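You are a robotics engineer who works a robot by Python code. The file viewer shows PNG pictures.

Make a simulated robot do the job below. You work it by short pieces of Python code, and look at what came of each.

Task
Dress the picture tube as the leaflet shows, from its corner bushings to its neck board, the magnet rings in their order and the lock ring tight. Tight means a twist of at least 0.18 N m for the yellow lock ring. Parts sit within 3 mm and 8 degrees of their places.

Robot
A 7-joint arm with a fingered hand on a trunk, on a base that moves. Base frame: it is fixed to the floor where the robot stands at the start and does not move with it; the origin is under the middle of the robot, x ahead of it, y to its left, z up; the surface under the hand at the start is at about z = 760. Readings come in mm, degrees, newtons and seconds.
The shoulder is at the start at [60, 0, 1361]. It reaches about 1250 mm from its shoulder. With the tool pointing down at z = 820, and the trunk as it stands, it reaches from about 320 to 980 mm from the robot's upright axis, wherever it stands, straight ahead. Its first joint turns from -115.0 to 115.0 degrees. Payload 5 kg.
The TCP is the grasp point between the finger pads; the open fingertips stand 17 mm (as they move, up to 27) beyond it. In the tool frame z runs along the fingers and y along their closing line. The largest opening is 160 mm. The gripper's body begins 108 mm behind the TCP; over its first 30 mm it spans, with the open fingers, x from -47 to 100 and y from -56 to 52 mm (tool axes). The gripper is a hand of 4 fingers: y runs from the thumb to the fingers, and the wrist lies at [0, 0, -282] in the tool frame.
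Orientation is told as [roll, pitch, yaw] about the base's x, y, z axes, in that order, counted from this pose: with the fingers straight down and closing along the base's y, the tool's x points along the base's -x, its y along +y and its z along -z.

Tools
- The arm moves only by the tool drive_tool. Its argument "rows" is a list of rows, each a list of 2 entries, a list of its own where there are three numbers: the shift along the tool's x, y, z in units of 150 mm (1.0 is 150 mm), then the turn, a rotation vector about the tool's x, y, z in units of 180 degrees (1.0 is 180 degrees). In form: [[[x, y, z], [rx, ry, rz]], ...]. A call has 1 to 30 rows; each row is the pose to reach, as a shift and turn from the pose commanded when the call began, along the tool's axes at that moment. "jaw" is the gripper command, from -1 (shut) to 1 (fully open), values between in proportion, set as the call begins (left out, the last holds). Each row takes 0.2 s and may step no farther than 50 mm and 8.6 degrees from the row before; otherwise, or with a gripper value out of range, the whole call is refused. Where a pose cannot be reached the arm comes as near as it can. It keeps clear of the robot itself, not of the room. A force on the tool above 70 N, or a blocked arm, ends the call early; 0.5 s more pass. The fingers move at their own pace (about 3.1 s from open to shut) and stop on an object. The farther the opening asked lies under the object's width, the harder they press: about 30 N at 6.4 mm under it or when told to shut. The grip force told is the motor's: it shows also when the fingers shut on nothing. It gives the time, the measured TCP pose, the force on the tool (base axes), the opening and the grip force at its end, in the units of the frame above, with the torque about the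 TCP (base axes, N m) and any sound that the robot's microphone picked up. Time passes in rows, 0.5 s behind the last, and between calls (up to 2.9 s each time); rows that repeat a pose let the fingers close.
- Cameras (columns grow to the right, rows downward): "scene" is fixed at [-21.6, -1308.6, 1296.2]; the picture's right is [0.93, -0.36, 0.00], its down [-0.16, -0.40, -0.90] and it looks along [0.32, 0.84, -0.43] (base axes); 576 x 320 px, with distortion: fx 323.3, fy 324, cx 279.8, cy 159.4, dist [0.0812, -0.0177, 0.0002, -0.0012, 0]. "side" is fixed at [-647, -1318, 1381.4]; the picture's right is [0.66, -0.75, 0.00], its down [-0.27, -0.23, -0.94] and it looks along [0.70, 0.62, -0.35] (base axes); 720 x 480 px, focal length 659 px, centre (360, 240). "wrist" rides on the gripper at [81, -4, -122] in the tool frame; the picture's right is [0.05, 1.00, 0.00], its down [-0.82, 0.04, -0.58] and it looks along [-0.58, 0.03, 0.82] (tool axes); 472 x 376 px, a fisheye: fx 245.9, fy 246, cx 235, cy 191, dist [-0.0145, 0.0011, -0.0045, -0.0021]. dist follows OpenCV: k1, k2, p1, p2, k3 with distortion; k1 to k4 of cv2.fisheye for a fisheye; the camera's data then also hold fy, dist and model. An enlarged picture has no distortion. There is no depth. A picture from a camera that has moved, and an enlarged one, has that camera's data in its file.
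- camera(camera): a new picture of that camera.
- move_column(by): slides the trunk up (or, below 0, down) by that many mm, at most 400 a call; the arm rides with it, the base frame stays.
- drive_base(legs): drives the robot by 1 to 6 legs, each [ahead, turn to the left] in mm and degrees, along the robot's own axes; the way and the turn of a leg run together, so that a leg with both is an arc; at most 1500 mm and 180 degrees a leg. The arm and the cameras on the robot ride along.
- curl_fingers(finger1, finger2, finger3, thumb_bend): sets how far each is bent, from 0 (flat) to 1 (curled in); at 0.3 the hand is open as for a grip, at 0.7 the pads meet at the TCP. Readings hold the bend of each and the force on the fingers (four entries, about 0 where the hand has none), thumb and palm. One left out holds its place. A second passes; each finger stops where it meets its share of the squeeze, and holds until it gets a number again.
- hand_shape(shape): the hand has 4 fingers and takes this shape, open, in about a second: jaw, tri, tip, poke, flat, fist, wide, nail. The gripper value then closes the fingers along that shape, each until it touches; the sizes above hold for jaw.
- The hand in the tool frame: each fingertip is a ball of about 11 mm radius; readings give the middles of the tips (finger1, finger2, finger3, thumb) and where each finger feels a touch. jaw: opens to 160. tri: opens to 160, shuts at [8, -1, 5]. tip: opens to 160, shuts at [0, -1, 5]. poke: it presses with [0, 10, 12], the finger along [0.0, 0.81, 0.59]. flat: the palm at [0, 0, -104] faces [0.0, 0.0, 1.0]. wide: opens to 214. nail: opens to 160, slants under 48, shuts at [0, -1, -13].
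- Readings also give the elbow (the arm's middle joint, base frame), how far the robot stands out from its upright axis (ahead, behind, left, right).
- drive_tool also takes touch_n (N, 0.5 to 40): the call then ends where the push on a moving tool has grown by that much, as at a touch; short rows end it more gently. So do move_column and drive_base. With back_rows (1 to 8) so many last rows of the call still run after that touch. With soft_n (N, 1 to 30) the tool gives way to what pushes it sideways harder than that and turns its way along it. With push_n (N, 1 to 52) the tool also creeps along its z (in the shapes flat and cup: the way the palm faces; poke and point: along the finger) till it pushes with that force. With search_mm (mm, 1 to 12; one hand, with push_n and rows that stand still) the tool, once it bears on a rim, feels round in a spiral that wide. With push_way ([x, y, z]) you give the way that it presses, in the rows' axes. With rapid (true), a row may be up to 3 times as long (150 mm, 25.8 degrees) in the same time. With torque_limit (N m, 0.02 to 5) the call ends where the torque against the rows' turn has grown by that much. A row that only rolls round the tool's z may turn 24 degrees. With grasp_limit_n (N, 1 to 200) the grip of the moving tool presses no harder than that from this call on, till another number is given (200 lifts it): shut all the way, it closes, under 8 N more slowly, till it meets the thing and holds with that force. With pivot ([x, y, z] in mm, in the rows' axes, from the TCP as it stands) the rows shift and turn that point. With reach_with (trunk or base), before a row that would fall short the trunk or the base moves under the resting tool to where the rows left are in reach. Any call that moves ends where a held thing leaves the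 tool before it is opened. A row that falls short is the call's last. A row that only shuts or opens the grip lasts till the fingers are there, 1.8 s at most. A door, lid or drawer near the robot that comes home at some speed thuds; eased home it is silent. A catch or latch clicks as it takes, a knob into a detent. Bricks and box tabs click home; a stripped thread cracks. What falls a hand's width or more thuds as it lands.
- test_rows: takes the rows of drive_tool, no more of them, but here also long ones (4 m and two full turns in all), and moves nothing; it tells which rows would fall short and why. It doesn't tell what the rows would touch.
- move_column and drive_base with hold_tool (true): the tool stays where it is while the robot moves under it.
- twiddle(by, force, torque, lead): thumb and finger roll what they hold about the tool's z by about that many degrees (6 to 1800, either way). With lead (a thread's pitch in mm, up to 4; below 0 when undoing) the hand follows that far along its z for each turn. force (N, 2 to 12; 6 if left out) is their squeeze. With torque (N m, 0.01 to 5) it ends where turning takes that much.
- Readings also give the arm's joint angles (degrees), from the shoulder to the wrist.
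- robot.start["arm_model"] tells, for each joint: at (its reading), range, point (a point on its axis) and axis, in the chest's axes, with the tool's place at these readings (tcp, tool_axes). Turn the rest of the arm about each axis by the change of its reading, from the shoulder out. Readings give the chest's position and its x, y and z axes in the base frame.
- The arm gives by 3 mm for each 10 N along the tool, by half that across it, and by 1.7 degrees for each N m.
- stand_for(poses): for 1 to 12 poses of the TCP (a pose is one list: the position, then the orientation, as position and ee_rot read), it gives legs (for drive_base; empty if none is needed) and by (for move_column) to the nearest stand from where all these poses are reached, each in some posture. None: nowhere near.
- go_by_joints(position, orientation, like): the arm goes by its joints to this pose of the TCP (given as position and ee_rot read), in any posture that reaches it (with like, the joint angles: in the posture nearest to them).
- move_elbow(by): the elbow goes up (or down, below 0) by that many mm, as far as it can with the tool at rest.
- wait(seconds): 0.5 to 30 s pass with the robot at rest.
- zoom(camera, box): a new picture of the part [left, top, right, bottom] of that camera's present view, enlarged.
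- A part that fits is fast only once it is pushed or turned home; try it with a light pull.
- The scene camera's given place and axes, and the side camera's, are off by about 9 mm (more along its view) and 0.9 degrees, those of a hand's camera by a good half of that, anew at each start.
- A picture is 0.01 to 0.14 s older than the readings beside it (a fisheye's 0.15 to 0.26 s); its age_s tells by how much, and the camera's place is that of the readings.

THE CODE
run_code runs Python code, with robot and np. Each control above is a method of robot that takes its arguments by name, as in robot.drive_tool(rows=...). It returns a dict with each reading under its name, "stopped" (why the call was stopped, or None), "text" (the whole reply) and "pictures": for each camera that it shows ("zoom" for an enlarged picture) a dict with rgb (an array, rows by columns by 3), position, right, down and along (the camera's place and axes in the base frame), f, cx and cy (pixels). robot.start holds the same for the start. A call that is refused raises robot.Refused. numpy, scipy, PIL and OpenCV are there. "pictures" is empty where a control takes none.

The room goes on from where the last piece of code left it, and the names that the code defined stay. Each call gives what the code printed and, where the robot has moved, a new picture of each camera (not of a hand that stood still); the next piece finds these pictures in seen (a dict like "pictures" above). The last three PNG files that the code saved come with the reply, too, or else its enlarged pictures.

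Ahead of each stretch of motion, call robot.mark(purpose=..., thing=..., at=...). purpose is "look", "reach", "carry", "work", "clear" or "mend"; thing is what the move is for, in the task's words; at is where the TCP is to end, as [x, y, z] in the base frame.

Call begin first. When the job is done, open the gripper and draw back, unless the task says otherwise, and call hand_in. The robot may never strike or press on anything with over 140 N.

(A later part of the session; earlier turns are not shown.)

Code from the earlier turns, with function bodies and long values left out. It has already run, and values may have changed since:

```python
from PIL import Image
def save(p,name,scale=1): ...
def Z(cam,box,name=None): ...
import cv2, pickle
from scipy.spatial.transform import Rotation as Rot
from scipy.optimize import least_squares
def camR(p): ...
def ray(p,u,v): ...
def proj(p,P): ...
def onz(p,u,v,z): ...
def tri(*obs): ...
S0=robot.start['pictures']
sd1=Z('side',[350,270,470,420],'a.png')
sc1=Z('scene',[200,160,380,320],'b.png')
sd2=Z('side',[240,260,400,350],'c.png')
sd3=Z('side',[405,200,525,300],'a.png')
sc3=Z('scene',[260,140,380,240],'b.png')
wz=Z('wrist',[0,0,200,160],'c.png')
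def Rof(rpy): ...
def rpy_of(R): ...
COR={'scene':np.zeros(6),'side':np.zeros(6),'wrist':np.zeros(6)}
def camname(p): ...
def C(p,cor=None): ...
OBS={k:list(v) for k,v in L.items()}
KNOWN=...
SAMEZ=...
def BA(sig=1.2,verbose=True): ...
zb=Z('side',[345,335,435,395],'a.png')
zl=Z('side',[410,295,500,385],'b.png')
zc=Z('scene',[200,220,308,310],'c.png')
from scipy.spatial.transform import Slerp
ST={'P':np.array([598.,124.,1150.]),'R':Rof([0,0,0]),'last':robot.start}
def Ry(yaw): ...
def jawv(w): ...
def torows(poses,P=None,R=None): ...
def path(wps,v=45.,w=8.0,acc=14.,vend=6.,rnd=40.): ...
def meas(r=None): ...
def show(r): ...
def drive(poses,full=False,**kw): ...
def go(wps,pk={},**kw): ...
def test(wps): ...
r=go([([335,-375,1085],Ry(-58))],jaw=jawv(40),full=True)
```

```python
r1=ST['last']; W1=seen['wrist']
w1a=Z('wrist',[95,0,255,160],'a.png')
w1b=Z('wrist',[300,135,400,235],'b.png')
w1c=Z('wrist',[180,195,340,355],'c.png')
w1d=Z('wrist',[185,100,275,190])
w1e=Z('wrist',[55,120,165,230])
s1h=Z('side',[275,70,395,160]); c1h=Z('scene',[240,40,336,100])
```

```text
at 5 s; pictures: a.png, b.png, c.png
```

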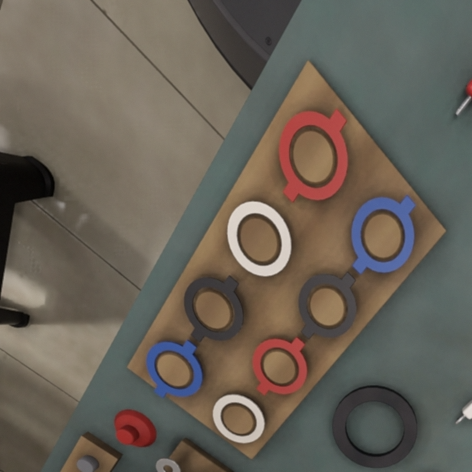

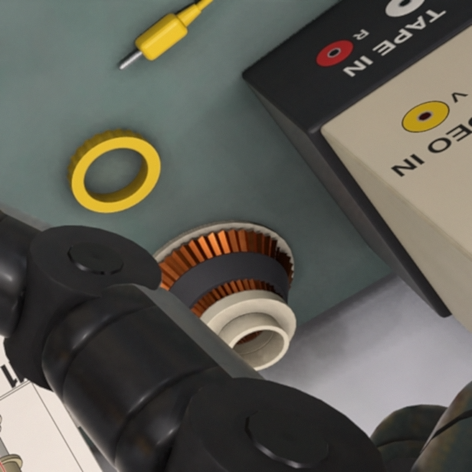

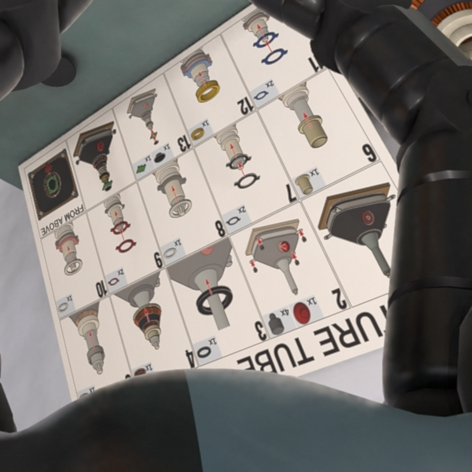

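```python
save(w1d,'a.png'); save(w1e,'b.png'); 
Image.fromarray(np.vstack([s1h['rgb'],np.pad(c1h['rgb'],((0,0),(0,144),(0,0)))])).save('c.png')
```

```text
at 5 s; pictures: a.png, b.png, c.png
```

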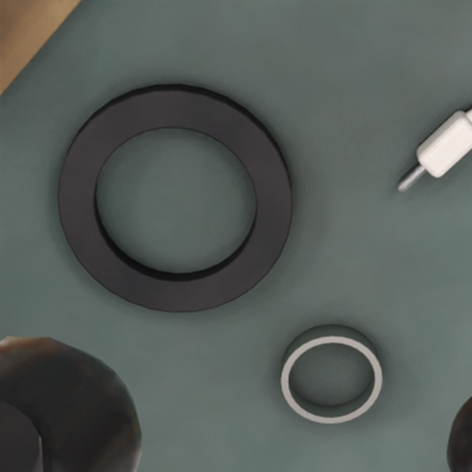

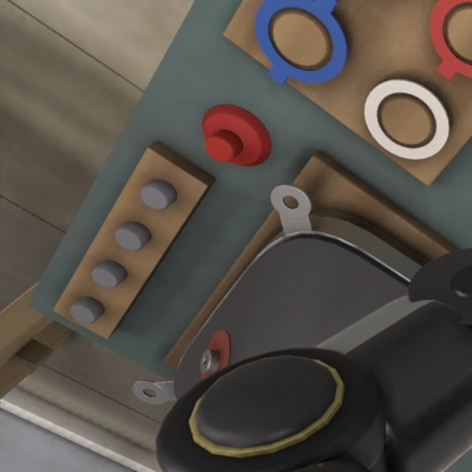

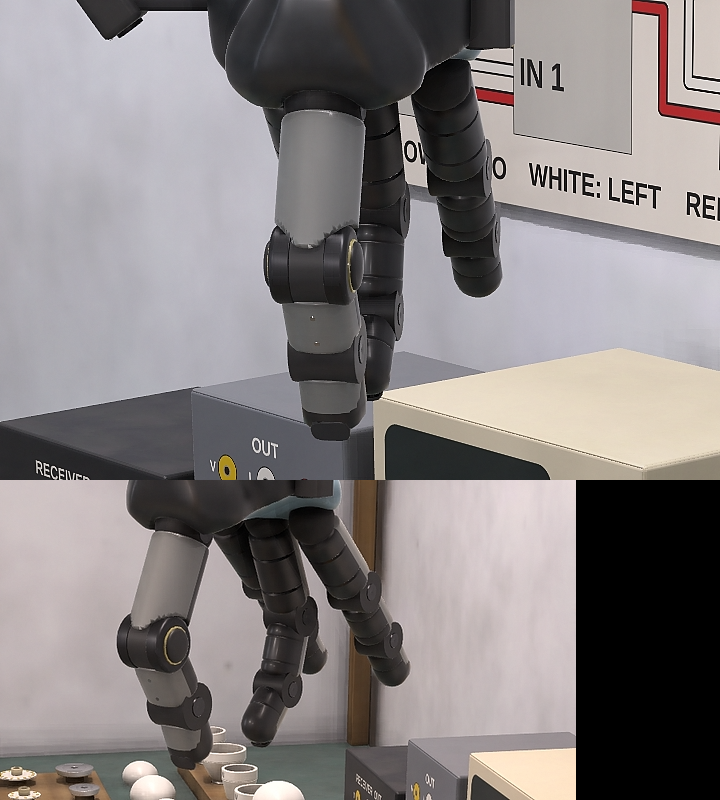

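```python
for k,uv in dict(redA=(314,156),blueA=(384,235),whiteA=(259,239),blackA=(328,306),blackB=(214,309),redB=(280,367),blueB=(175,369),whiteB=(239,419)).items(): OBS[k].append((w1a,*uv))
OBS['rubber']=[(sd2,620,161),(wz,70,166),(w1d,175,200)]; OBS['clamp'].append((w1d,332,380))
for k,uv in {'b0':(154,197),'b1':(130,238),'b2':(107,276),'b3':(84,312),'anodecap':(221,149),'lug-+':(291,202),'lug--':(152,393),'button':(206,362)}.items(): OBS[k].append((w1e,*uv))
OBS['yellow'].append((w1b,117,174)); OBS['yoke']=[(w1b,260,347),(sd3,268,76)]
OBS['monBL']=[(w1b,243,75),(sc3,330,64),(S0['side'],388,240.5)]
OBS['monTopFront']=[(S0['side'],388,159),(S0['scene'],345,107)]
OBS['monTopBack']=[(S0['side'],435.5,147),(S0['scene'],382,101)]
X=BA()
```

```text
{'scene': array([-0.87, -0.31,  0.11,  4.09, -2.23, -1.7 ]), 'side': array([ 0.4 ,  0.18, -0.71, -1.53, -1.56, -4.62]), 'wrist': array([  0.05,   0.57,   0.12,  -2.63,  -0.42, -10.29])} 31.860665649787173
b0 [ 116.51 -692.12  782.43] [0.3, 0.6, 0.5]
b1 [ 109.57 -736.19  782.35] [0.3, 0.5, 0.2]
b2 [ 102.17 -780.6   782.25] [0.4, 0.6, 0.9]
b3 [  94.71 -825.13  782.36] [0.5, 0.2, 0.7]
anodecap [ 144.28 -630.72  782.91] [0.3, 0.7, 0.1]
lug-- [ 162.12 -844.47  810.07] [0.7, 0.6, 1.1]
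lug-+ [ 198.85 -621.45  810.13] [0.6, 1.6, 0.5]
button [ 198.09 -736.68  853.31] [1.0, 0.5, 1.6]
redA [ 200.62 -314.63  779.24] [0.3, 0.3, 0.3]
blueA [ 271.38 -326.6   779.13] [0.5, 0.6, 0.1, 0.6]
whiteA [ 187.9  -388.14  779.23] [0.2, 0.9, 0.3]
blackA [ 259.35 -399.55  779.21] [0.2, 0.6, 0.1]
blackB [ 176.02 -460.95  779.19] [0.3, 0.3, 0.4]
redB [ 247.05 -472.84  779.23] [0.1, 0.5, 0.3]
blueB [ 164.11 -533.44  779.22] [0.1, 0.5, 0.2]
whiteB [ 234.51 -545.87  779.15] [0.5, 0.3, 0.4]
rubber [ 357.32 -477.33  767.54] [4.4, 3.4, 0.8]
clamp [ 454.74 -505.35  770.97] [0.2, 2.0, 1.8, 0.6]
plate-- [ 149.35 -856.69  777.23] [0.6, 1.7]
plate-+ [ 193.02 -609.    772.26] [0.4, 1.1]
board-- [ 121.29 -565.14  764.47] [0.2, 0.9]
necktop [ 267.93 -750.5  1027.76] [0.1, 0.2]
yellow [ 592.41 -393.67  771.69] [0.6, 1.0, 1.4, 1.7]
leafBL [ 559.12 -482.49  764.16] [0.5, 0.4, 1.0]
leafTL [ 699.65 -517.24 1025.57] [0.7, 0.5]
leafTR [ 617.31 -924.75 1025.6 ] [0.6, 0.8]
leafBR [ 478.16 -890.92  764.18] [1.2, 1.6]
lug+- [ 338.67 -874.51  810.08] [0.6, 0.7]
yoke [ 712.97 -414.89  825.35] [0.0, 0.0]
monBL [ 604.94 -311.62  764.62] [0.9, 6.6, 0.8]
monTopFront [ 657.94 -266.11  962.64] [0.6, 1.1]
monTopBack [ 769.71 -336.88  986.52] [0.3, 0.4]
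at 5 s; pictures: none, as the robot has not moved
```

```python
from PIL import ImageDraw
from scipy.spatial import cKDTree
PHI=-9.5
def uvv(phi=None):
    a=np.radians(PHI if phi is None else phi); return np.array([np.cos(a),np.sin(a),0]),np.array([-np.sin(a),np.cos(a),0])
U,V=uvv(); EZ=np.array([0,0,1.])
TC=np.array([268.8,-748,0.])
def circ(c,r,n=EZ,N=72,a0=0,a1=360):
    n=np.array(n,float)/np.linalg.norm(n); e1=np.cross([0,1,0],n); e1/=np.linalg.norm(e1); e2=np.cross(n,e1)
    t=np.radians(np.linspace(a0,a1,N,endpoint=False)); return np.array(c,float)+r*(np.outer(np.cos(t),e1)+np.outer(np.sin(t),e2))
def rrect(a,b,r,z,N=160):
    t=np.linspace(0,2*np.pi,N,endpoint=False); out=[]
    for th in t:
        d=np.array([np.cos(th),np.sin(th)]); lo,hi=0,300
        for _ in range(20):
            m=(lo+hi)/2; q=np.abs(d*m)-[a-r,b-r]
            if np.linalg.norm(np.maximum(q,0))+min(max(q),0)-r>0: hi=m
            else: lo=m
        out.append(TC+U*d[0]*lo+V*d[1]*lo+EZ*z)
    return np.array(out)
def over(p,ptsets,name,scale=1,crop=None):
    q=C(p); im=Image.fromarray(p['rgb']); im=im.resize((int(im.width*scale),int(im.height*scale)),Image.BICUBIC); d=ImageDraw.Draw(im)
    cols=['#00ff00','#ff00ff','#00ffff','#ffff00','#ff8000']
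    for i,P in enumerate(ptsets):
        for u,v in proj(q,P):
            u=(u+0.5)*scale-0.5; v=(v+0.5)*scale-0.5
            if abs(u)<1e4 and abs(v)<1e4: d.ellipse([u-0.6,v-0.6,u+0.6,v+0.6],fill=cols[i%5])
    if crop: im=im.crop([int(c*scale) for c in crop])
    if name: im.save(name)
    return im
sets=[rrect(85,108,42,822),circ(TC+EZ*893,42),circ(TC+EZ*893,26.5),circ(TC+EZ*935,14.5),circ(TC+EZ*1015,14.5)]
st=Z('side',[375,195,570,380]); ct=Z('scene',[230,140,400,300])
over(st,sets,'a.png',1.5); over(ct,sets,'b.png',2)
```

```text
at 5 s; pictures: a.png, b.png
```

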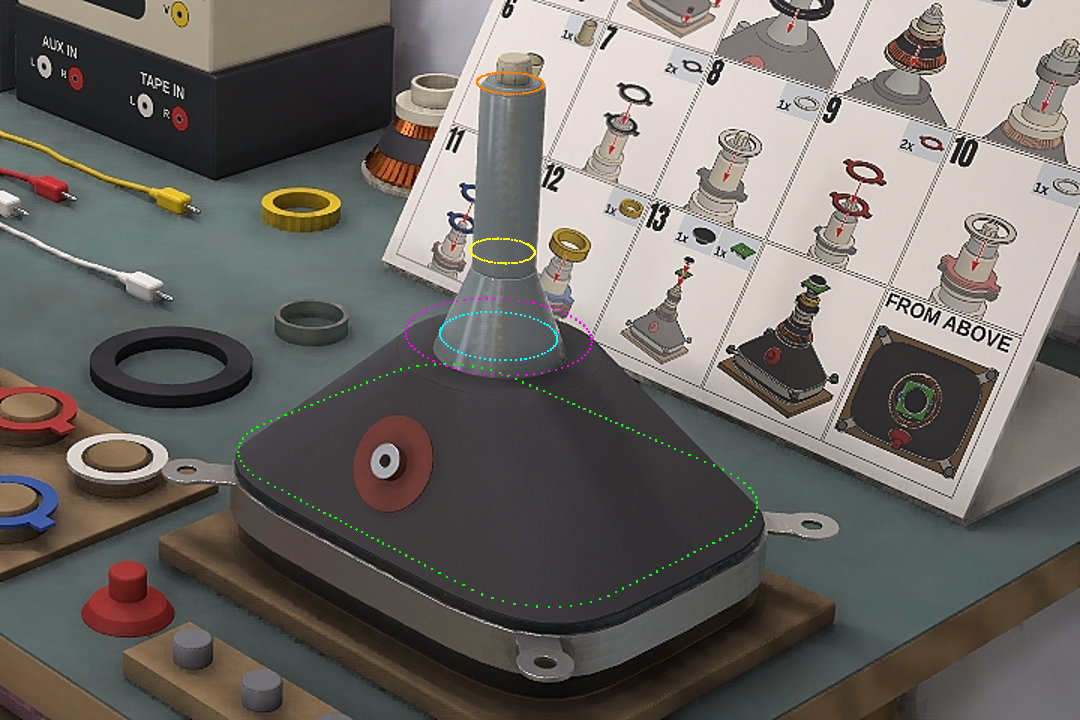

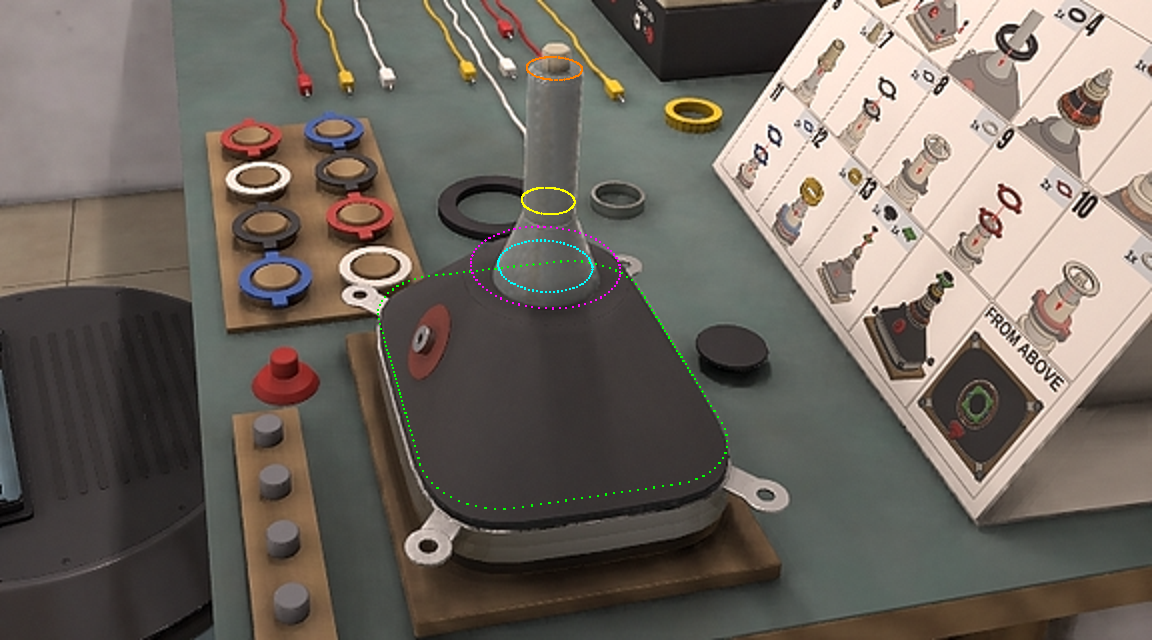

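```python
def boxpts(o,e1,e2,e3,st=6):
    o=np.array(o,float); out=[]
    E=[np.array(e,float) for e in (e1,e2,e3)]
    for i in range(3):
        a,b,c=E[i],E[(i+1)%3],E[(i+2)%3]
        s,t=np.meshgrid(np.linspace(0,1,max(2,int(np.linalg.norm(a)/st)+1)),np.linspace(0,1,max(2,int(np.linalg.norm(b)/st)+1)))
        for k in (0,1): out.append(o+np.outer(s.ravel(),a)+np.outer(t.ravel(),b)+k*c)
    return np.vstack(out)
def cyl(c,r0,r1,z0,z1,st=3):
    c=np.array([c[0],c[1],0.]); out=[circ(c+EZ*z,r0+(r1-r0)*(z-z0)/(z1-z0),N=48) for z in np.linspace(z0,z1,max(2,int((z1-z0)/st)+1))]
    out+=[circ(c+EZ*z1,r,N=36) for r in np.arange(1,r1,4)]
    return np.vstack(out)
WORLD={}
def build_tube():
    A=rrect(85,110,40,817,240); d=(A-TC)*[1,1,0]; B=TC+d/np.linalg.norm(d,axis=1)[:,None]*43+EZ*887
    WORLD['funnel']=np.vstack([A+(B-A)*t for t in np.linspace(0,1,30)]+[A-EZ*k for k in range(0,40,5)]+[circ(TC+EZ*887,r) for r in (31,35,39)])
    WORLD['neck']=np.vstack([cyl(TC,29,14.5,887,925),cyl(TC,14.5,14.5,925,1016),cyl(TC,7.5,7.5,1016,1029)])
build_tube()
WORLD['leaflet']=boxpts(X['leafBL'],X['leafBR']-X['leafBL'],X['leafTL']-X['leafBL'],[3,0,-2])
WORLD['table']=boxpts([80,-930,759],U*650,V*1550,EZ,st=10)
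def handsph(w=40,shape='tip'):
    S=[]
    def cap(a,b,r,n=6):
        for t in np.linspace(0,1,n): S.append([*(np.array(a)*(1-t)+np.array(b)*t),r])
    h=w/2+11
    def finger(x,tip,sg):
        base=np.array([x,sg*33,-104.]); tip=np.array(tip,float)
        hh=abs(tip[1]); k1=np.array([x,sg*(48+0.17*hh if hh<100 else 83),-52 if hh<100 else -60.]); k2=np.array([x,sg*(22+0.72*hh if hh<100 else 106),-20 if hh<100 else -35.])
        cap(base,k1,16); cap(k1,k2,15,4); S.append([*(k2*0.5+tip*0.5),12]); S.append([*tip,11.5])
    finger(0,[0,h,6],1); finger(0,[0,-h-2,4],-1)
    for x in (30,-30): finger(x,[x,125,-15] if shape=='tip' else [x,h,6],1)
    for x in (-28,0,28):
        for y in (-34,0,32):
            for z in (-126,-150): S.append([x,y,z,22])
    cap([45,0,-135],[80,-4,-128],10,4); S.append([86,-4,-127,20])
    cap([0,0,-175],[0,0,-290],48); S.append([-50,0,-150,20])
    return np.array(S,float)
def clear(poses,w=40,shape='tip',skip=(),S=None):
    S=handsph(w,shape) if S is None else S; out={}
    for k,pts in WORLD.items():
        if k in skip: continue
        T=cKDTree(pts); best=(1e9,)
        for i,(p,r) in enumerate(poses):
            d,_=T.query(np.array(p)+S[:,:3]@r.T); d=d-S[:,3]; j=d.argmin()
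            if d[j]<best[0]: best=(round(float(d[j]),1),i,S[j,:3].round().tolist())
        if best[0]<60: out[k]=best
    return out
ps=path([([150,-650,1010],Ry(-120))]); print(len(ps),clear(ps))
sv=dict(ST); ST['P'],ST['R']=ps[-1]; ps2=path([([95,-800,900],Ry(-144.5)),([95,-825,830],Ry(-144.5))]); print(len(ps2),clear(ps2)); ST.update(sv)
```

```text
11 {'neck': (4.0, 9, [-30.0, 125.0, -15.0])}
9 {'funnel': (54.4, 8, [30.0, 106.0, -35.0]), 'neck': (-3.4, 1, [30.0, 125.0, -15.0]), 'table': (52.6, 8, [0.0, 31.0, 6.0])}
at 5 s; pictures: none, as the robot has not moved
```

```python
ps=path([([140,-650,1062],Ry(-118))]); print(len(ps),clear(ps))
sv=dict(ST); ST['P'],ST['R']=ps[-1]; ps2=path([([88,-815,1010],Ry(-144.5)),([95,-825,830],Ry(-144.5))]); print(len(ps2),clear(ps2)); ST.update(sv)
r2=drive(ps,full=True)
W2=robot.camera(camera='wrist')['pictures']['wrist']
```

```text
11 {'neck': (43.5, 9, [-30.0, 125.0, -15.0])}
11 {'funnel': (54.4, 10, [30.0, 106.0, -35.0]), 'neck': (29.4, 1, [30.0, 125.0, -15.0]), 'table': (52.6, 10, [0.0, 31.0, 6.0])}
time_s: 7.2
position: [141.0, -649.3, 1062.8]
ee_rot: [-0.2, 0.3, -118.1]
ft_force: [0.0, -1.0, -0.1]
torque: [-0.03, 0.0, 0.0]
grip_width: 41.1
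grip_force: 0.0
shape: tip
bend: [0.01, 0.6, 0.01, 0.6]
finger forces: [0.1, 0.0, 0.0, 0.1, 0.1, 0.1]
fingertips: [[30.7, 125.2, -14.8], [0.1, 31.3, 6.5], [-30.5, 124.9, -14.8], [0.3, -33.5, 3.5]]
joint angles: [67.5, 43.8, -20.3, 104.6, 24.0, 36.2, -74.3]
elbow: [190.3, -350.6, 1693.1]
joints allow a turn about the tool's z of: [280.0, -150.0]
trunk travel left (down, up): [-716.0, 274.0]
robot x, y, heading: [0.6, 0.8, -0.1]
stands out: [310.0, 310.0, 350.0, 752.0]
chest position: [0.4, -1.4, 1361.4]
chest axes: [[1.0, 0.0, 0.0], [0.0, 1.0, 0.0004], [0.0, -0.0004, 1.0]]
at 7 s; pictures: scene, wrist, side
```

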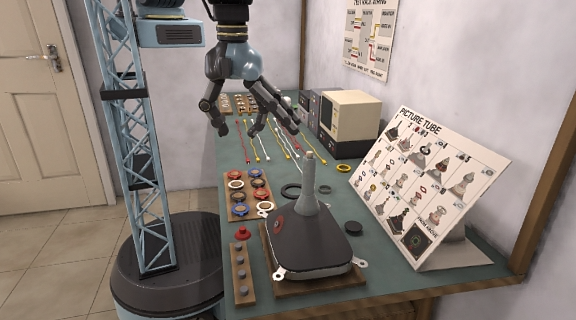

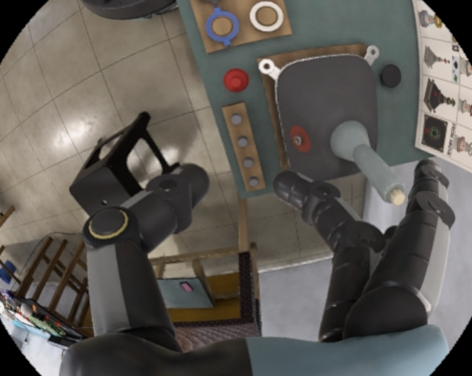

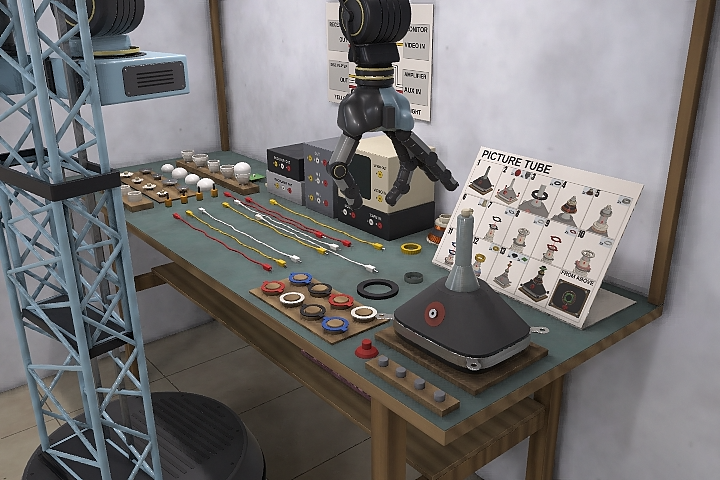

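```python
w2a=Z('wrist',[195,50,325,200],'a.png')
w2b=Z('wrist',[335,35,425,125],'b.png')
w2c=Z('wrist',[355,155,425,225],'c.png')
w2d=Z('wrist',[195,0,295,90])
w2e=Z('wrist',[270,110,330,170])
w2f=Z('wrist',[415,100,470,160])
s2h=Z('side',[325,120,465,215]); c2h=Z('scene',[195,75,311,145])
```

```text
at 7 s; pictures: a.png, b.png, c.png
```

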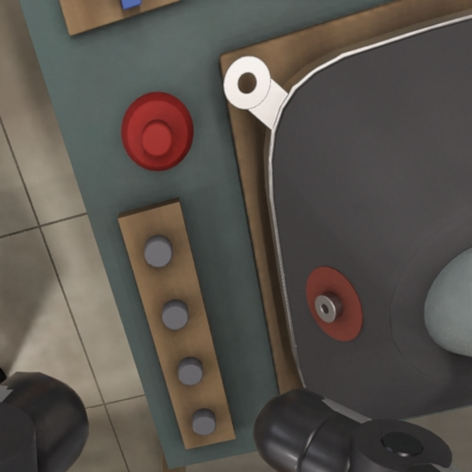

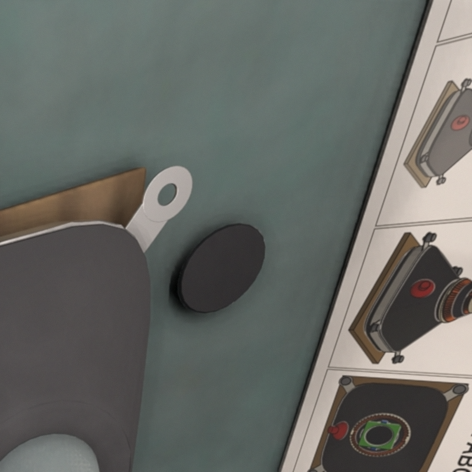

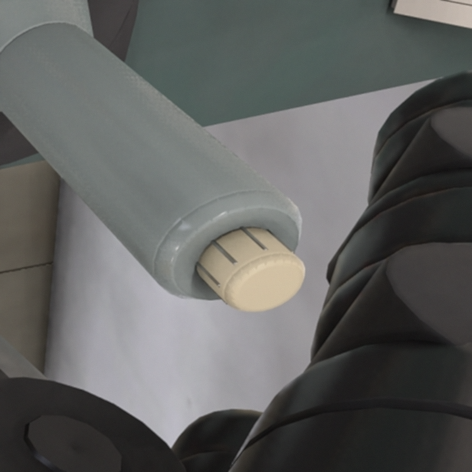

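```python
Image.fromarray(np.hstack([w2d['rgb'],w2e['rgb']])).save('a.png'); save(w2f,'b.png')
Image.fromarray(np.vstack([s2h['rgb'],np.pad(c2h['rgb'],((0,0),(0,144),(0,0)))])).save('c.png')
```

```text
at 7 s; pictures: a.png, b.png, c.png
```

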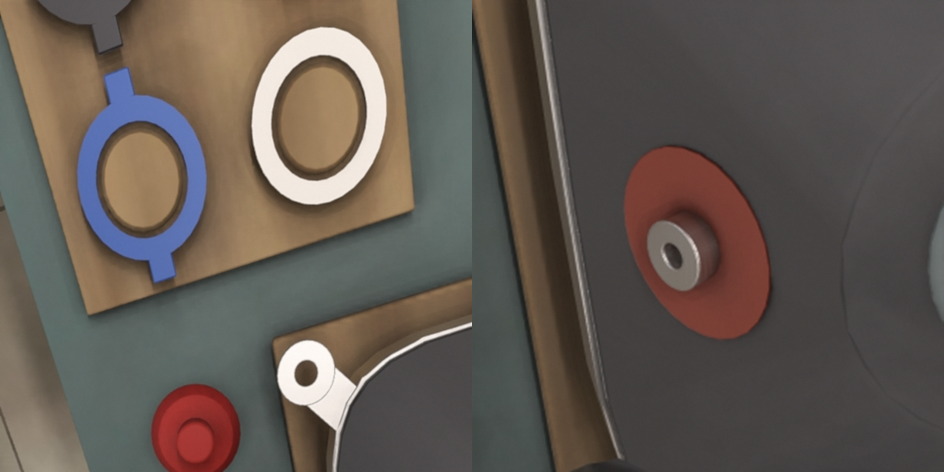

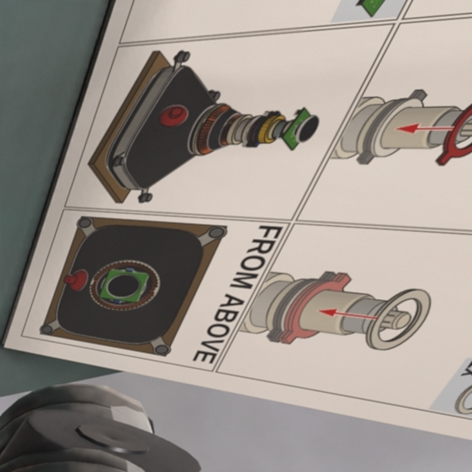

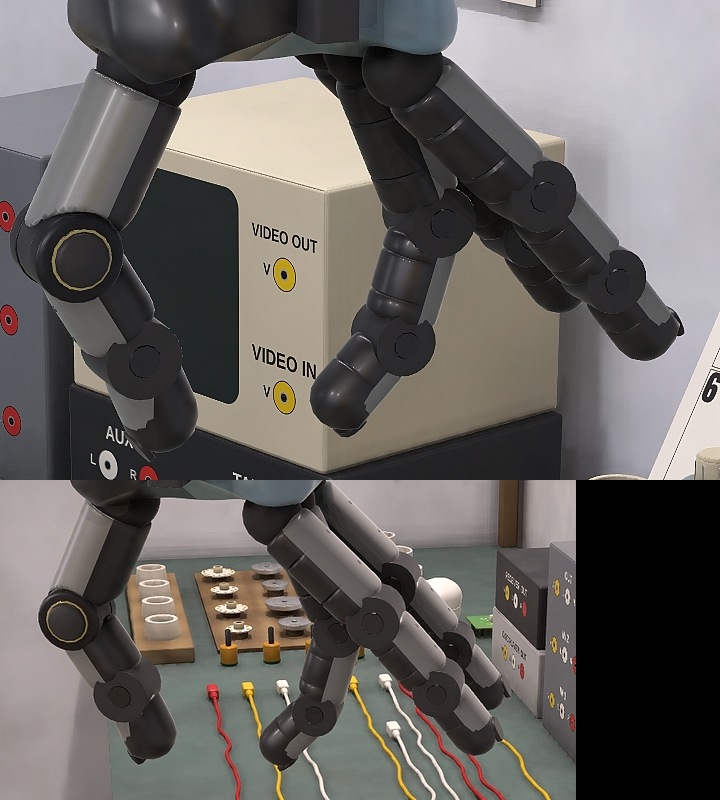

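```python
from scipy.ndimage import map_coordinates, gaussian_filter
from scipy.spatial import ConvexHull
def outline3(q,c,prof,n=EZ,N=90):
    """3D points on the convex silhouette of a lathe body: prof=[(r,dz),...]"""
    n=np.array(n,float)/np.linalg.norm(n)
    P=np.vstack([circ(np.array(c)+n*dz,r,n,N) for r,dz in prof]); uv=proj(q,P); h=ConvexHull(uv).vertices
    return uv[h]
def resample(poly,N=90):
    cl=np.vstack([poly,poly[:1]]); s=np.concatenate([[0],np.cumsum(np.linalg.norm(np.diff(cl,axis=0),axis=1))]); t=np.linspace(0,s[-1],N,endpoint=False)
    P=np.stack([np.interp(t,s,cl[:,0]),np.interp(t,s,cl[:,1])],1); T=np.roll(P,-1,0)-np.roll(P,1,0); T/=np.linalg.norm(T,axis=1)[:,None]
    Nn=np.stack([T[:,1],-T[:,0]],1)
    if np.mean(np.sum(Nn*(P-P.mean(0)),1))<0: Nn=-Nn
    return P,Nn
def edges(p,P,Nn,win):
    if '_sm' not in p: p['_sm']=gaussian_filter(p['rgb'].astype(float),(0.8,0.8,0))
    img=p['_sm']; t=np.arange(-win-1,win+1.01,0.25)
    xy=P[:,None,:]+t[None,:,None]*Nn[:,None,:]
    val=np.stack([map_coordinates(img[...,k],[xy[...,1],xy[...,0]],order=1,mode='nearest') for k in range(3)],-1)
    g=np.linalg.norm(val[:,8:]-val[:,:-8],axis=-1); tt=t[4:-4]
    j=(g*(1-0.25*(tt/win)**2)).argmax(1); ok=(P[:,0]>2)&(P[:,1]>2)&(P[:,0]<img.shape[1]-3)&(P[:,1]<img.shape[0]-3)
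    return tt[j],g[np.arange(len(j)),j]*ok
def silfit(p,c,prof,n=EZ,win=5,start=None,mask=None,scale=True,gmin=6):
    q=C(p); P,Nn=resample(outline3(q,c,prof,n)); c0=proj(q,c)[0]; x=np.zeros(3)
    if start is not None: x[:2]=np.array(start)-c0
    keep=np.ones(len(P),bool) if mask is None else mask(np.degrees(np.arctan2(Nn[:,1],Nn[:,0])))
    for w_ in (win,max(2.5,win/2),2.):
        Q=P+x[:2]+x[2]*Nn; d,g=edges(p,Q,Nn,w_); ok=(g>gmin)&keep
        A=np.c_[Nn,np.ones(len(P))*(1 if scale else 0)]
        s=least_squares(lambda y:np.r_[(A@y-d)[ok],0.01*y[2]],np.zeros(3),loss='cauchy',f_scale=0.5); x+=s.x
    res=(A@s.x-d)[ok]; mmpx=np.dot(np.array(c)-q['position'],q['along'])/q['f']
    return dict(uv=c0+x[:2],duv=x[:2],dr=x[2]*mmpx,inl=float(np.mean(np.abs(res)<0.8)*ok.mean()),pts=(Q+d[:,None]*Nn)[ok],model=P+x[:2]+x[2]*Nn)
def sheet(items,name,size=200,cols=5):
    rows=(len(items)+cols-1)//cols; S=Image.new('RGB',(size*min(cols,len(items)),size*rows))
    for i,(p,f,lab) in enumerate(items):
        m=f['model']; c=(m.min(0)+m.max(0))/2; h=(m.max(0)-m.min(0)).max()*0.62; k=size/(2*h)
        M=np.array([[k,0,-(c[0]-h)*k],[0,k,-(c[1]-h)*k]]); im=Image.fromarray(cv2.warpAffine(p['rgb'],M,(size,size),flags=cv2.INTER_CUBIC)); d=ImageDraw.Draw(im)
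        for u,v in m@M[:,:2].T+M[:,2]: d.point((u+0.5,v+0.5),fill='#00ff00')
        d.text((2,2),lab,fill='#ffff00'); S.paste(im,((i%cols)*size,(i//cols)*size))
    S.save(name)
for k,uv in {'b0':(158,253),'b1':(175,317),'b2':(190,373),'b3':(204,423),'anodecap':(157,138),'lug-+':(247,83),'button':(325,308)}.items(): OBS[k].append((w2a,*uv))
OBS['blueB'].append((w2d,142,177)); OBS['whiteB'].append((w2d,320,115)); OBS['necktop'].append((w2c,266,284))
OBS['lug++']=[(w2b,168,194),(sc3,311,211)]; OBS['blackcap']=[(w2b,224,268),(sc3,395,274)]
OBS['rubber']=[(sd2,620,161),(w1d,175,200)]; del OBS['monBL']; SAMEZ[2].append('lug++')
X=BA()
```

```text
{'scene': array([-0.85, -0.38,  0.13,  2.33, -2.57, -2.15]), 'side': array([ 0.33,  0.06, -0.64, -4.92,  0.2 , -4.59]), 'wrist': array([  0.19,   0.48,   0.04,  -3.21,  -1.42, -12.11])} 37.1255764260045
b0 [ 115.75 -691.6   782.3 ] [0.2, 0.6, 1.0, 0.7]
b1 [ 108.51 -735.96  782.27] [0.5, 0.2, 0.7, 1.7]
b2 [ 101.1  -780.19  782.15] [0.5, 0.4, 1.0, 2.6]
b3 [  93.75 -824.5   782.23] [0.7, 0.5, 0.3, 3.2]
anodecap [ 143.6  -630.35  782.77] [0.2, 0.7, 0.4, 0.4]
lug-- [ 161.19 -844.16  810.18] [1.0, 0.4, 1.7]
lug-+ [ 198.24 -621.83  810.23] [1.6, 1.5, 0.3, 0.9]
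button [ 196.72 -736.58  853.41] [0.9, 0.6, 2.5, 0.9]
redA [ 200.44 -314.11  778.94] [0.5, 0.3, 0.7]
blueA [ 271.08 -326.23  778.88] [0.7, 0.6, 0.6, 1.0]
whiteA [ 187.62 -387.74  778.94] [0.5, 0.9, 0.7]
blackA [ 259.21 -399.15  778.93] [0.3, 0.7, 0.2]
blackB [ 175.65 -460.62  778.9 ] [0.4, 0.4, 0.6]
redB [ 246.81 -472.48  778.96] [0.3, 0.5, 0.3]
blueB [ 164.24 -533.03  778.89] [0.7, 0.6, 1.0, 2.4]
whiteB [ 234.93 -545.65  778.86] [1.6, 0.6, 0.5, 3.9]
rubber [ 357.67 -477.29  767.26] [3.5, 1.5]
clamp [ 454.81 -505.13  771.18] [0.4, 1.6, 2.2, 0.7]
plate-- [ 148.66 -856.12  776.99] [0.6, 1.9]
plate-+ [ 192.48 -608.69  772.12] [0.4, 1.2]
board-- [ 120.74 -564.85  764.26] [0.2, 0.9]
necktop [ 267.51 -749.4  1027.34] [0.5, 0.1, 0.2]
yellow [ 592.92 -393.33  771.92] [0.5, 0.5, 0.6, 1.1]
leafBL [ 559.05 -482.46  764.44] [0.3, 0.2, 0.5]
leafTL [ 699.75 -516.83 1025.91] [0.6, 0.5]
leafTR [ 617.36 -924.37 1025.93] [0.6, 0.7]
leafBR [ 477.75 -890.83  764.45] [1.1, 1.4]
lug+- [ 337.98 -874.29  810.2 ] [0.7, 0.8]
yoke [ 714.22 -414.42  825.76] [0.6, 0.5]
monTopFront [ 657.74 -266.17  963.04] [0.6, 1.1]
monTopBack [ 769.56 -336.96  987.07] [0.2, 0.3]
lug++ [ 377.98 -654.59  810.25] [0.3, 0.6]
blackcap [ 425.64 -716.79  775.56] [0.3, 0.5]
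at 7 s; pictures: none, as the robot has not moved
```

```python
PROF={'b':[(7.5,0),(9,-1.5),(9,-10)],'ring':[(25,0),(25,-3)],'lug':[(12.5,0),(12.5,-2)],'anodecap':[(21,-22),(16,-13)],'yellow':[(24,0),(24,-12)],'clamp':[(20.5,0),(20.5,-11)],'rubber':[(40,0),(40,-8)],'blackcap':[(23,0),(23,-2)]}
def pf(k):
    if k in('b0','b1','b2','b3'): return PROF['b']
    if k.startswith('lug'): return PROF['lug']
    if k[-1] in 'AB': return PROF['ring']
    return PROF.get(k)
items=[]
for k,pics in [('b0',[zb,zc,w1e,w2a]),('b2',[zb,zc,w1e,w2a]),('lug--',[zl,zc,w1e]),('lug-+',[sd2,w2d,w1e]),('lug++',[w2b]),('whiteB',[sd2,sc3,w1e,w2d]),('blueB',[sd2,w2d]),('rubber',[sd2,w1d,wz]),('clamp',[sd3,sc3,w1d]),('yellow',[sd3,sc3,w1b]),('anodecap',[zb,zc,w1e,w2d]),('blackcap',[w2b])]:
    for p in pics:
        f=silfit(p,X[k],pf(k),win=6); items.append((p,f,'%s dr%.1f i%.2f'%(k,f['dr'],f['inl'])))
sheet(items,'a.png',size=170,cols=7)
```

```text
at 7 s; pictures: a.png
```

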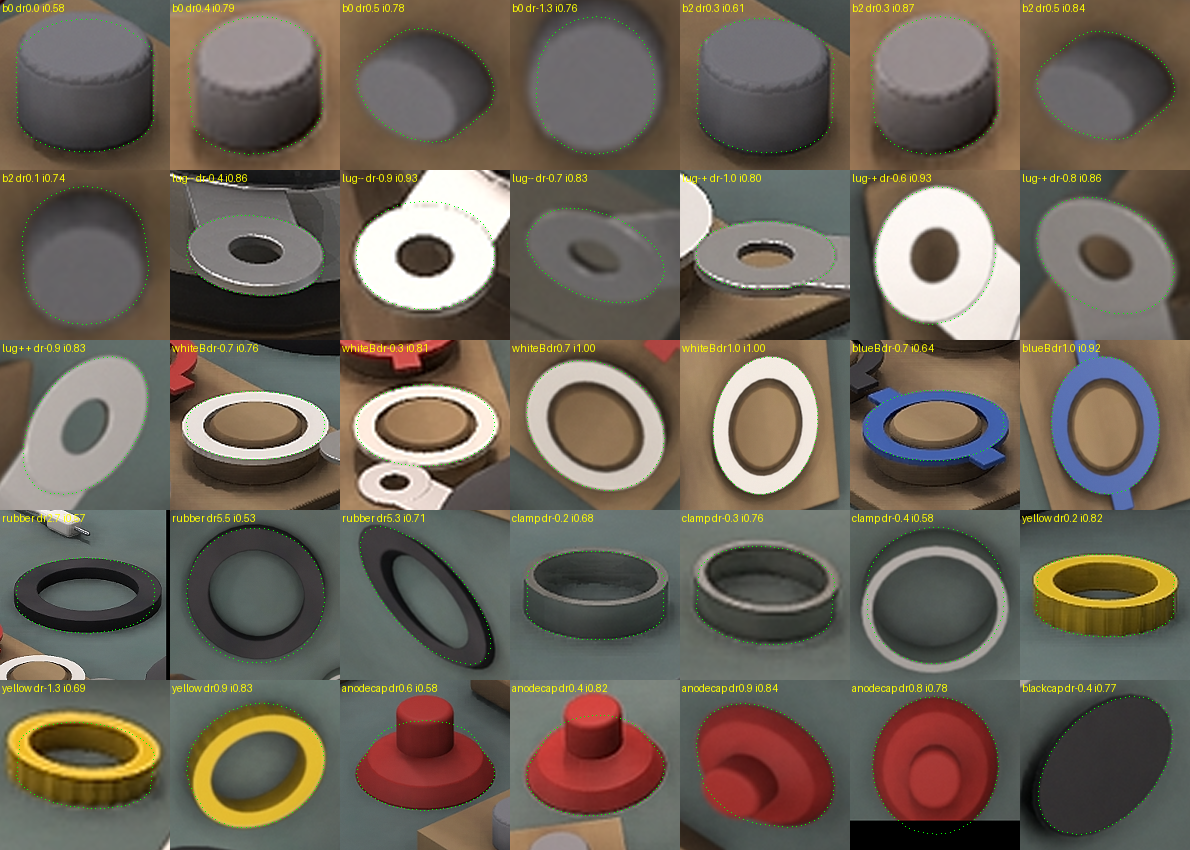

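```python
PROF.update(ring=[(26,0),(26,-2.5)],lug=[(12,0),(12,-2)],rubber=[(45,0),(45,-8)],anodecap=[(21.5,-22),(16.5,-13),(8.5,-1),(7,0)],yellow=[(24.5,0),(24.5,-12)],clamp=[(20.2,0),(20.2,-11)],blackcap=[(22.5,0),(22.5,-2)])
COR={k:np.r_[v,0][:7] for k,v in COR.items()}
STOP={}
def skey(p): return tuple(np.round(p['position'],1))
def C(p,cor=None,stop=None):
    if p.get('corrected'): return p
    nm=camname(p); c=(cor or COR)[nm].copy()
    if nm=='wrist':
        s=(STOP if stop is None else stop).get(skey(p))
        if s is not None: c[:6]+=s
    R=camR(p); U_,_,Vt=np.linalg.svd(R); R=U_@Vt
    q={k:v for k,v in p.items() if k not in('rgb','_sm')}; q['position']=p['position']+R.T@c[3:6]
    q['right'],q['down'],q['along']=Rot.from_rotvec(np.radians(c[:3])).as_matrix()@R; q['corrected']=True
    q['f']=p['f']*(1+c[6]/100)
    if 'fy' in p: q['fy']=p['fy']*(1+c[6]/100)
    return q
ZPRIOR={}
def BA(verbose=True,fs=0.01):
    names=list(OBS); X0=np.array([tri(*[(C(o[0]),o[1],o[2]) for o in OBS[k]])[0] for k in names])
    keys=sorted({skey(o[0]) for k in names for o in OBS[k] if camname(o[0])=='wrist'}); nk=len(keys)
    x0=np.concatenate([COR['scene'],COR['side'],COR['wrist'],np.zeros(6*nk),X0.ravel()]); o0=21+6*nk
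    grp={}
    for i,k in enumerate(names):
        for o in OBS[k]: grp.setdefault(id(o[0]),[o[0],[]])[1].append((i,o[1],o[2],o[3] if len(o)>3 else 1.5))
    G=[(p,np.array(l)) for p,l in grp.values()]
    def f(x):
        cor={'scene':x[:7],'side':x[7:14],'wrist':x[14:21]}; stp={k:x[21+6*i:27+6*i] for i,k in enumerate(keys)}; X=x[o0:].reshape(-1,3); r=[]
        for p,l in G: r.append(((proj(C(p,cor,stp),X[l[:,0].astype(int)])-l[:,1:3])/l[:,3:4]).ravel())
        for P,p,u,v in KNOWN: r.append((proj(C(p,cor,{}),P)[0]-[u,v])/3)
        for g in SAMEZ:
            z=np.array([X[names.index(k),2] for k in g]); r.append((z-z.mean())/0.2)
        for k,(z,s_) in ZPRIOR.items(): r.append([(X[names.index(k),2]-z)/s_])
        for o,a,t in((0,.6,7),(7,.6,7),(14,.4,4)): r+=[x[o:o+3]/a,x[o+3:o+6]/np.array([t,t,2*t]),[x[o+6]/fs]]
        r.append((x[21:o0].reshape(-1,6)/[.08,.08,.08,.35,.35,.35]).ravel())
        return np.concatenate(r)
    s=least_squares(f,x0,loss='soft_l1',x_scale='jac',max_nfev=40); x=s.x
    COR['scene'],COR['side'],COR['wrist']=x[:7].copy(),x[7:14].copy(),x[14:21].copy()
    STOP.clear(); STOP.update({k:x[21+6*i:27+6*i].copy() for i,k in enumerate(keys)})
    X=dict(zip(names,x[o0:].reshape(-1,3)))
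    print(COR,round(s.cost,1))
    if verbose:
        for k in keys: print(k,STOP[k])
        for k in names: print(k,X[k],[round(float(np.linalg.norm(proj(C(o[0]),X[k])[0]-[o[1],o[2]])),1) for o in OBS[k]])
    return X
def refit(k,pics,add=False,**kw):
    out=[]
    for p in pics:
        f=silfit(p,X[k],pf(k),**{'win':6,**kw})
        if f['inl']>0.55: out.append((p,*f['uv'],0.5 if f['inl']>0.75 else 1.0))
        items.append((p,f,'%s dr%.1f i%.2f'%(k,f['dr'],f['inl'])))
    OBS[k]=(OBS[k] if add else [])+out
items=[]
for k in ('b0','b1','b2'): refit(k,[zb,zc,w1e,w2a])
refit('b3',[sd1,zc,w1e,w2a])
refit('lug--',[zl,zc,w1e]); refit('lug-+',[sd2,sc1,w2d,w1e]); refit('lug+-',[st,sc1]); refit('lug++',[w2b]); OBS['lug++'].append((sc3,311,211))
for k in ('redA','blueA','whiteA','blackA','blackB','redB'): refit(k,[sd2,sc1,w1a])
for k in ('blueB','whiteB'): refit(k,[sd2,sc1,w1a,w1e,w2d])
refit('rubber',[sd2,w1d,wz]); refit('clamp',[sd3,sc3,w1d,wz]); refit('yellow',[sd3,sc3,w1b,wz]); refit('anodecap',[zb,zc,w1e,w2a]); refit('blackcap',[w2b,sc3])
sheet(items,'a.png',size=120,cols=11)
X=BA(); X=BA(False,fs=1.0)
```

```text
{'scene': array([-0.82, -0.37,  0.26,  3.89, -1.86, -6.59, -0.  ]), 'side': array([ 0.3 , -0.03, -0.51, -6.  ,  1.88, -9.81,  0.  ]), 'wrist': array([  0.08,   0.15,   0.11,  -3.25,  -0.82, -11.95,  -0.  ])} 38.9
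(np.float64(174.5), np.float64(-576.3), np.float64(1181.7)) [ 0.   -0.15  0.54 -0.01 -0.05 -0.01]
(np.float64(288.5), np.float64(-309.3), np.float64(1207.2)) [ 0.02  0.09 -0.14 -0.    0.06  0.02]
(np.float64(517.5), np.float64(119.5), np.float64(1269.0)) [-0.02  0.02 -0.01 -0.   -0.02 -0.03]
b0 [ 116.77 -693.12  780.25] [0.7, 0.4, 0.7, 1.7]
b1 [ 109.9  -737.22  780.34] [0.9, 0.9, 0.1, 0.5]
b2 [ 102.44 -781.91  780.33] [0.6, 0.2, 0.1, 0.6]
b3 [  94.95 -826.38  780.25] [0.8, 0.3, 0.2, 0.5]
anodecap [ 144.1  -631.36  779.96] [0.1, 0.6, 0.2, 0.1]
lug-- [ 162.1  -845.63  808.62] [0.4, 0.4, 0.1]
lug-+ [ 199.37 -621.93  808.73] [0.7, 1.0, 0.4, 0.4]
button [ 198.95 -737.12  851.28] [1.1, 0.6, 1.5, 0.2]
redA [ 200.85 -314.07  777.51] [0.2, 0.3, 0.1]
blueA [ 272.37 -325.94  777.5 ] [0.3, 1.2, 0.3]
whiteA [ 188.65 -387.4   777.49] [0.1, 0.1, 0.1]
blackA [ 259.47 -399.95  777.2 ] [0.8, 3.6, 0.7]
blackB [ 175.28 -461.89  777.33] [0.4, 1.0, 1.8]
redB [ 247.81 -472.71  777.52] [0.1, 0.3, 0.2]
blueB [ 164.18 -534.26  777.48] [0.4, 0.2, 0.1, 0.4, 0.1]
whiteB [ 235.56 -546.19  777.49] [0.1, 0.3, 0.1, 0.2, 0.2]
rubber [ 360.63 -478.62  765.91] [0.0, 0.0, 0.0]
clamp [ 457.38 -504.97  767.71] [1.0, 0.3, 1.5, 0.6]
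plate-- [ 150.11 -857.8   774.72] [0.7, 2.2]
plate-+ [ 193.74 -609.46  769.99] [0.4, 1.3]
board-- [ 121.55 -565.48  761.99] [0.2, 0.8]
necktop [ 270.44 -749.38 1026.36] [0.2, 1.1, 0.2]
yellow [ 596.28 -393.5   769.58] [0.2, 1.0, 0.2, 0.3]
leafBL [ 562.39 -482.53  762.67] [0.2, 0.1, 0.7]
leafTL [ 702.46 -517.42 1026.25] [0.6, 0.5]
leafTR [ 621.04 -926.29 1026.26] [0.6, 0.7]
leafBR [ 481.54 -892.68  762.68] [1.2, 1.4]
lug+- [ 343.   -875.57  808.7 ] [0.2, 0.3]
yoke [ 718.79 -413.82  824.24] [0.0, 0.0]
monTopFront [ 659.74 -266.35  962.79] [0.7, 1.1]
monTopBack [ 771.83 -337.48  987.37] [0.3, 0.4]
lug++ [ 380.56 -652.28  808.64] [0.1, 1.9]
blackcap [ 429.44 -714.96  773.  ] [0.0, 0.0]
{'scene': array([-0.83, -0.43,  0.28,  2.34, -1.78, -5.56, -0.05]), 'side': array([ 0.26, -0.06, -0.5 , -7.17,  2.86, -8.25, -0.02]), 'wrist': array([ -0.01,   0.14,   0.08,  -3.71,  -0.25, -10.31,  -0.4 ])} 38.4
at 7 s; pictures: a.png
```

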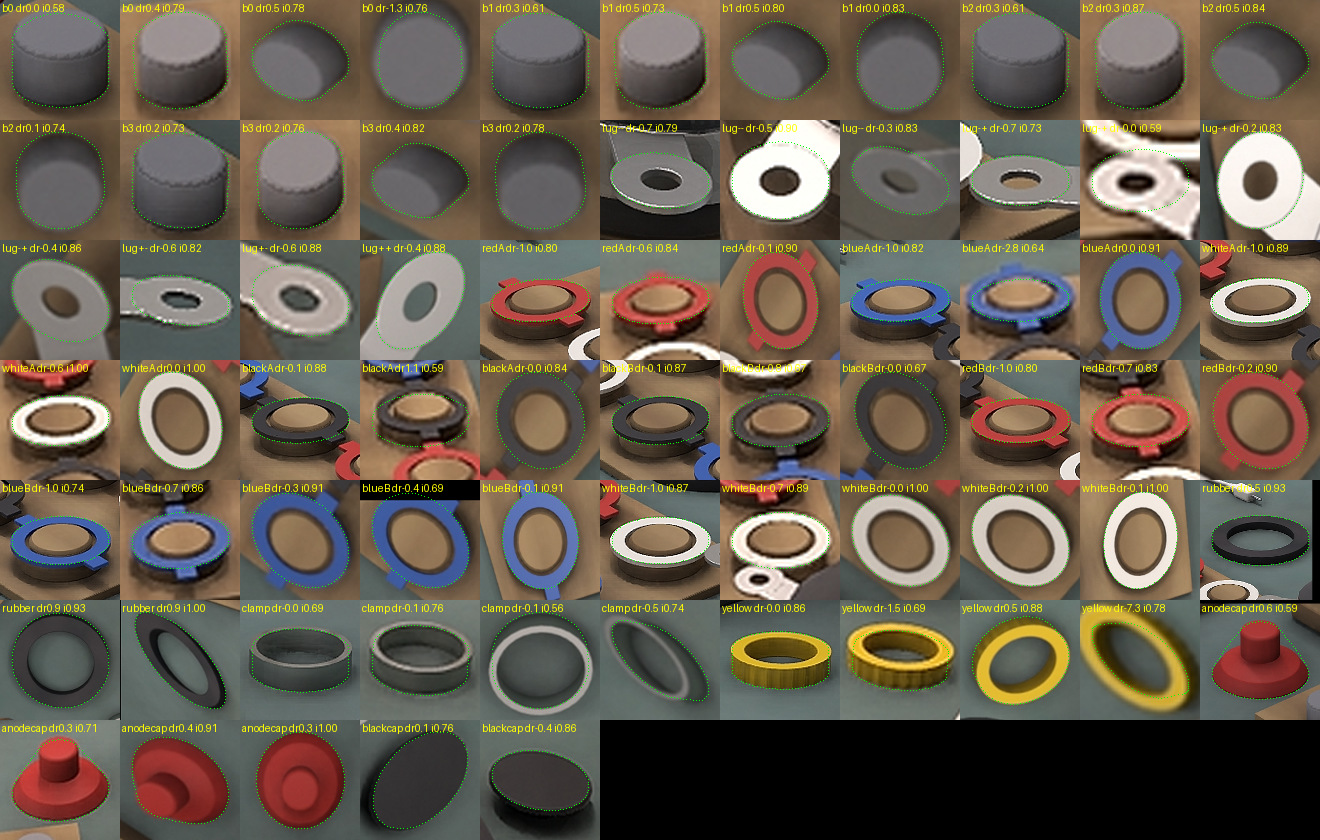

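```python
X=BA(False)
r3=go([([88,-815,1010],Ry(-144.5)),([95,-826,822],Ry(-144.5))],jaw=jawv(32),full=True)
W3=robot.camera(camera='wrist')['pictures']['wrist']
w3a=Z('wrist',[175,110,315,250],'a.png')
s3h=Z('side',[390,320,510,410],'b.png'); c3h=Z('scene',[205,235,305,305],'c.png')
```

```text
{'scene': array([-0.82, -0.37,  0.26,  3.89, -1.86, -6.59, -0.  ]), 'side': array([ 0.3 , -0.03, -0.51, -6.  ,  1.88, -9.81,  0.  ]), 'wrist': array([  0.08,   0.15,   0.11,  -3.25,  -0.82, -11.95,  -0.  ])} 38.9
time_s: 9.9
position: [93.4, -824.4, 822.1]
ee_rot: [-0.1, -0.1, -144.6]
ft_force: [0.5, -0.2, 0.7]
torque: [0.03, 0.01, 0.0]
grip_width: 31.6
grip_force: 0.0
shape: tip
bend: [0.02, 0.62, 0.02, 0.62]
finger forces: [0.0, 0.0, 0.0, 0.0, 0.0, 0.0]
fingertips: [[30.7, 122.5, -13.3], [0.2, 27.6, 5.9], [-30.1, 122.8, -12.2], [0.6, -27.1, 3.9]]
joint angles: [76.3, 79.2, -22.0, 62.8, 32.2, 43.7, -50.6]
elbow: [163.0, -488.4, 1413.2]
joints allow a turn about the tool's z of: [240.0, -160.0]
trunk travel left (down, up): [-716.0, 274.0]
robot x, y, heading: [0.6, 0.8, -0.1]
stands out: [310.0, 310.0, 350.0, 961.0]
chest position: [-0.1, -0.7, 1359.7]
chest axes: [[1.0, 0.0, 0.0001], [0.0, 1.0, 0.0003], [-0.0001, -0.0003, 1.0]]
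at 10 s; pictures: scene, wrist, side, a.png, b.png, c.png
```

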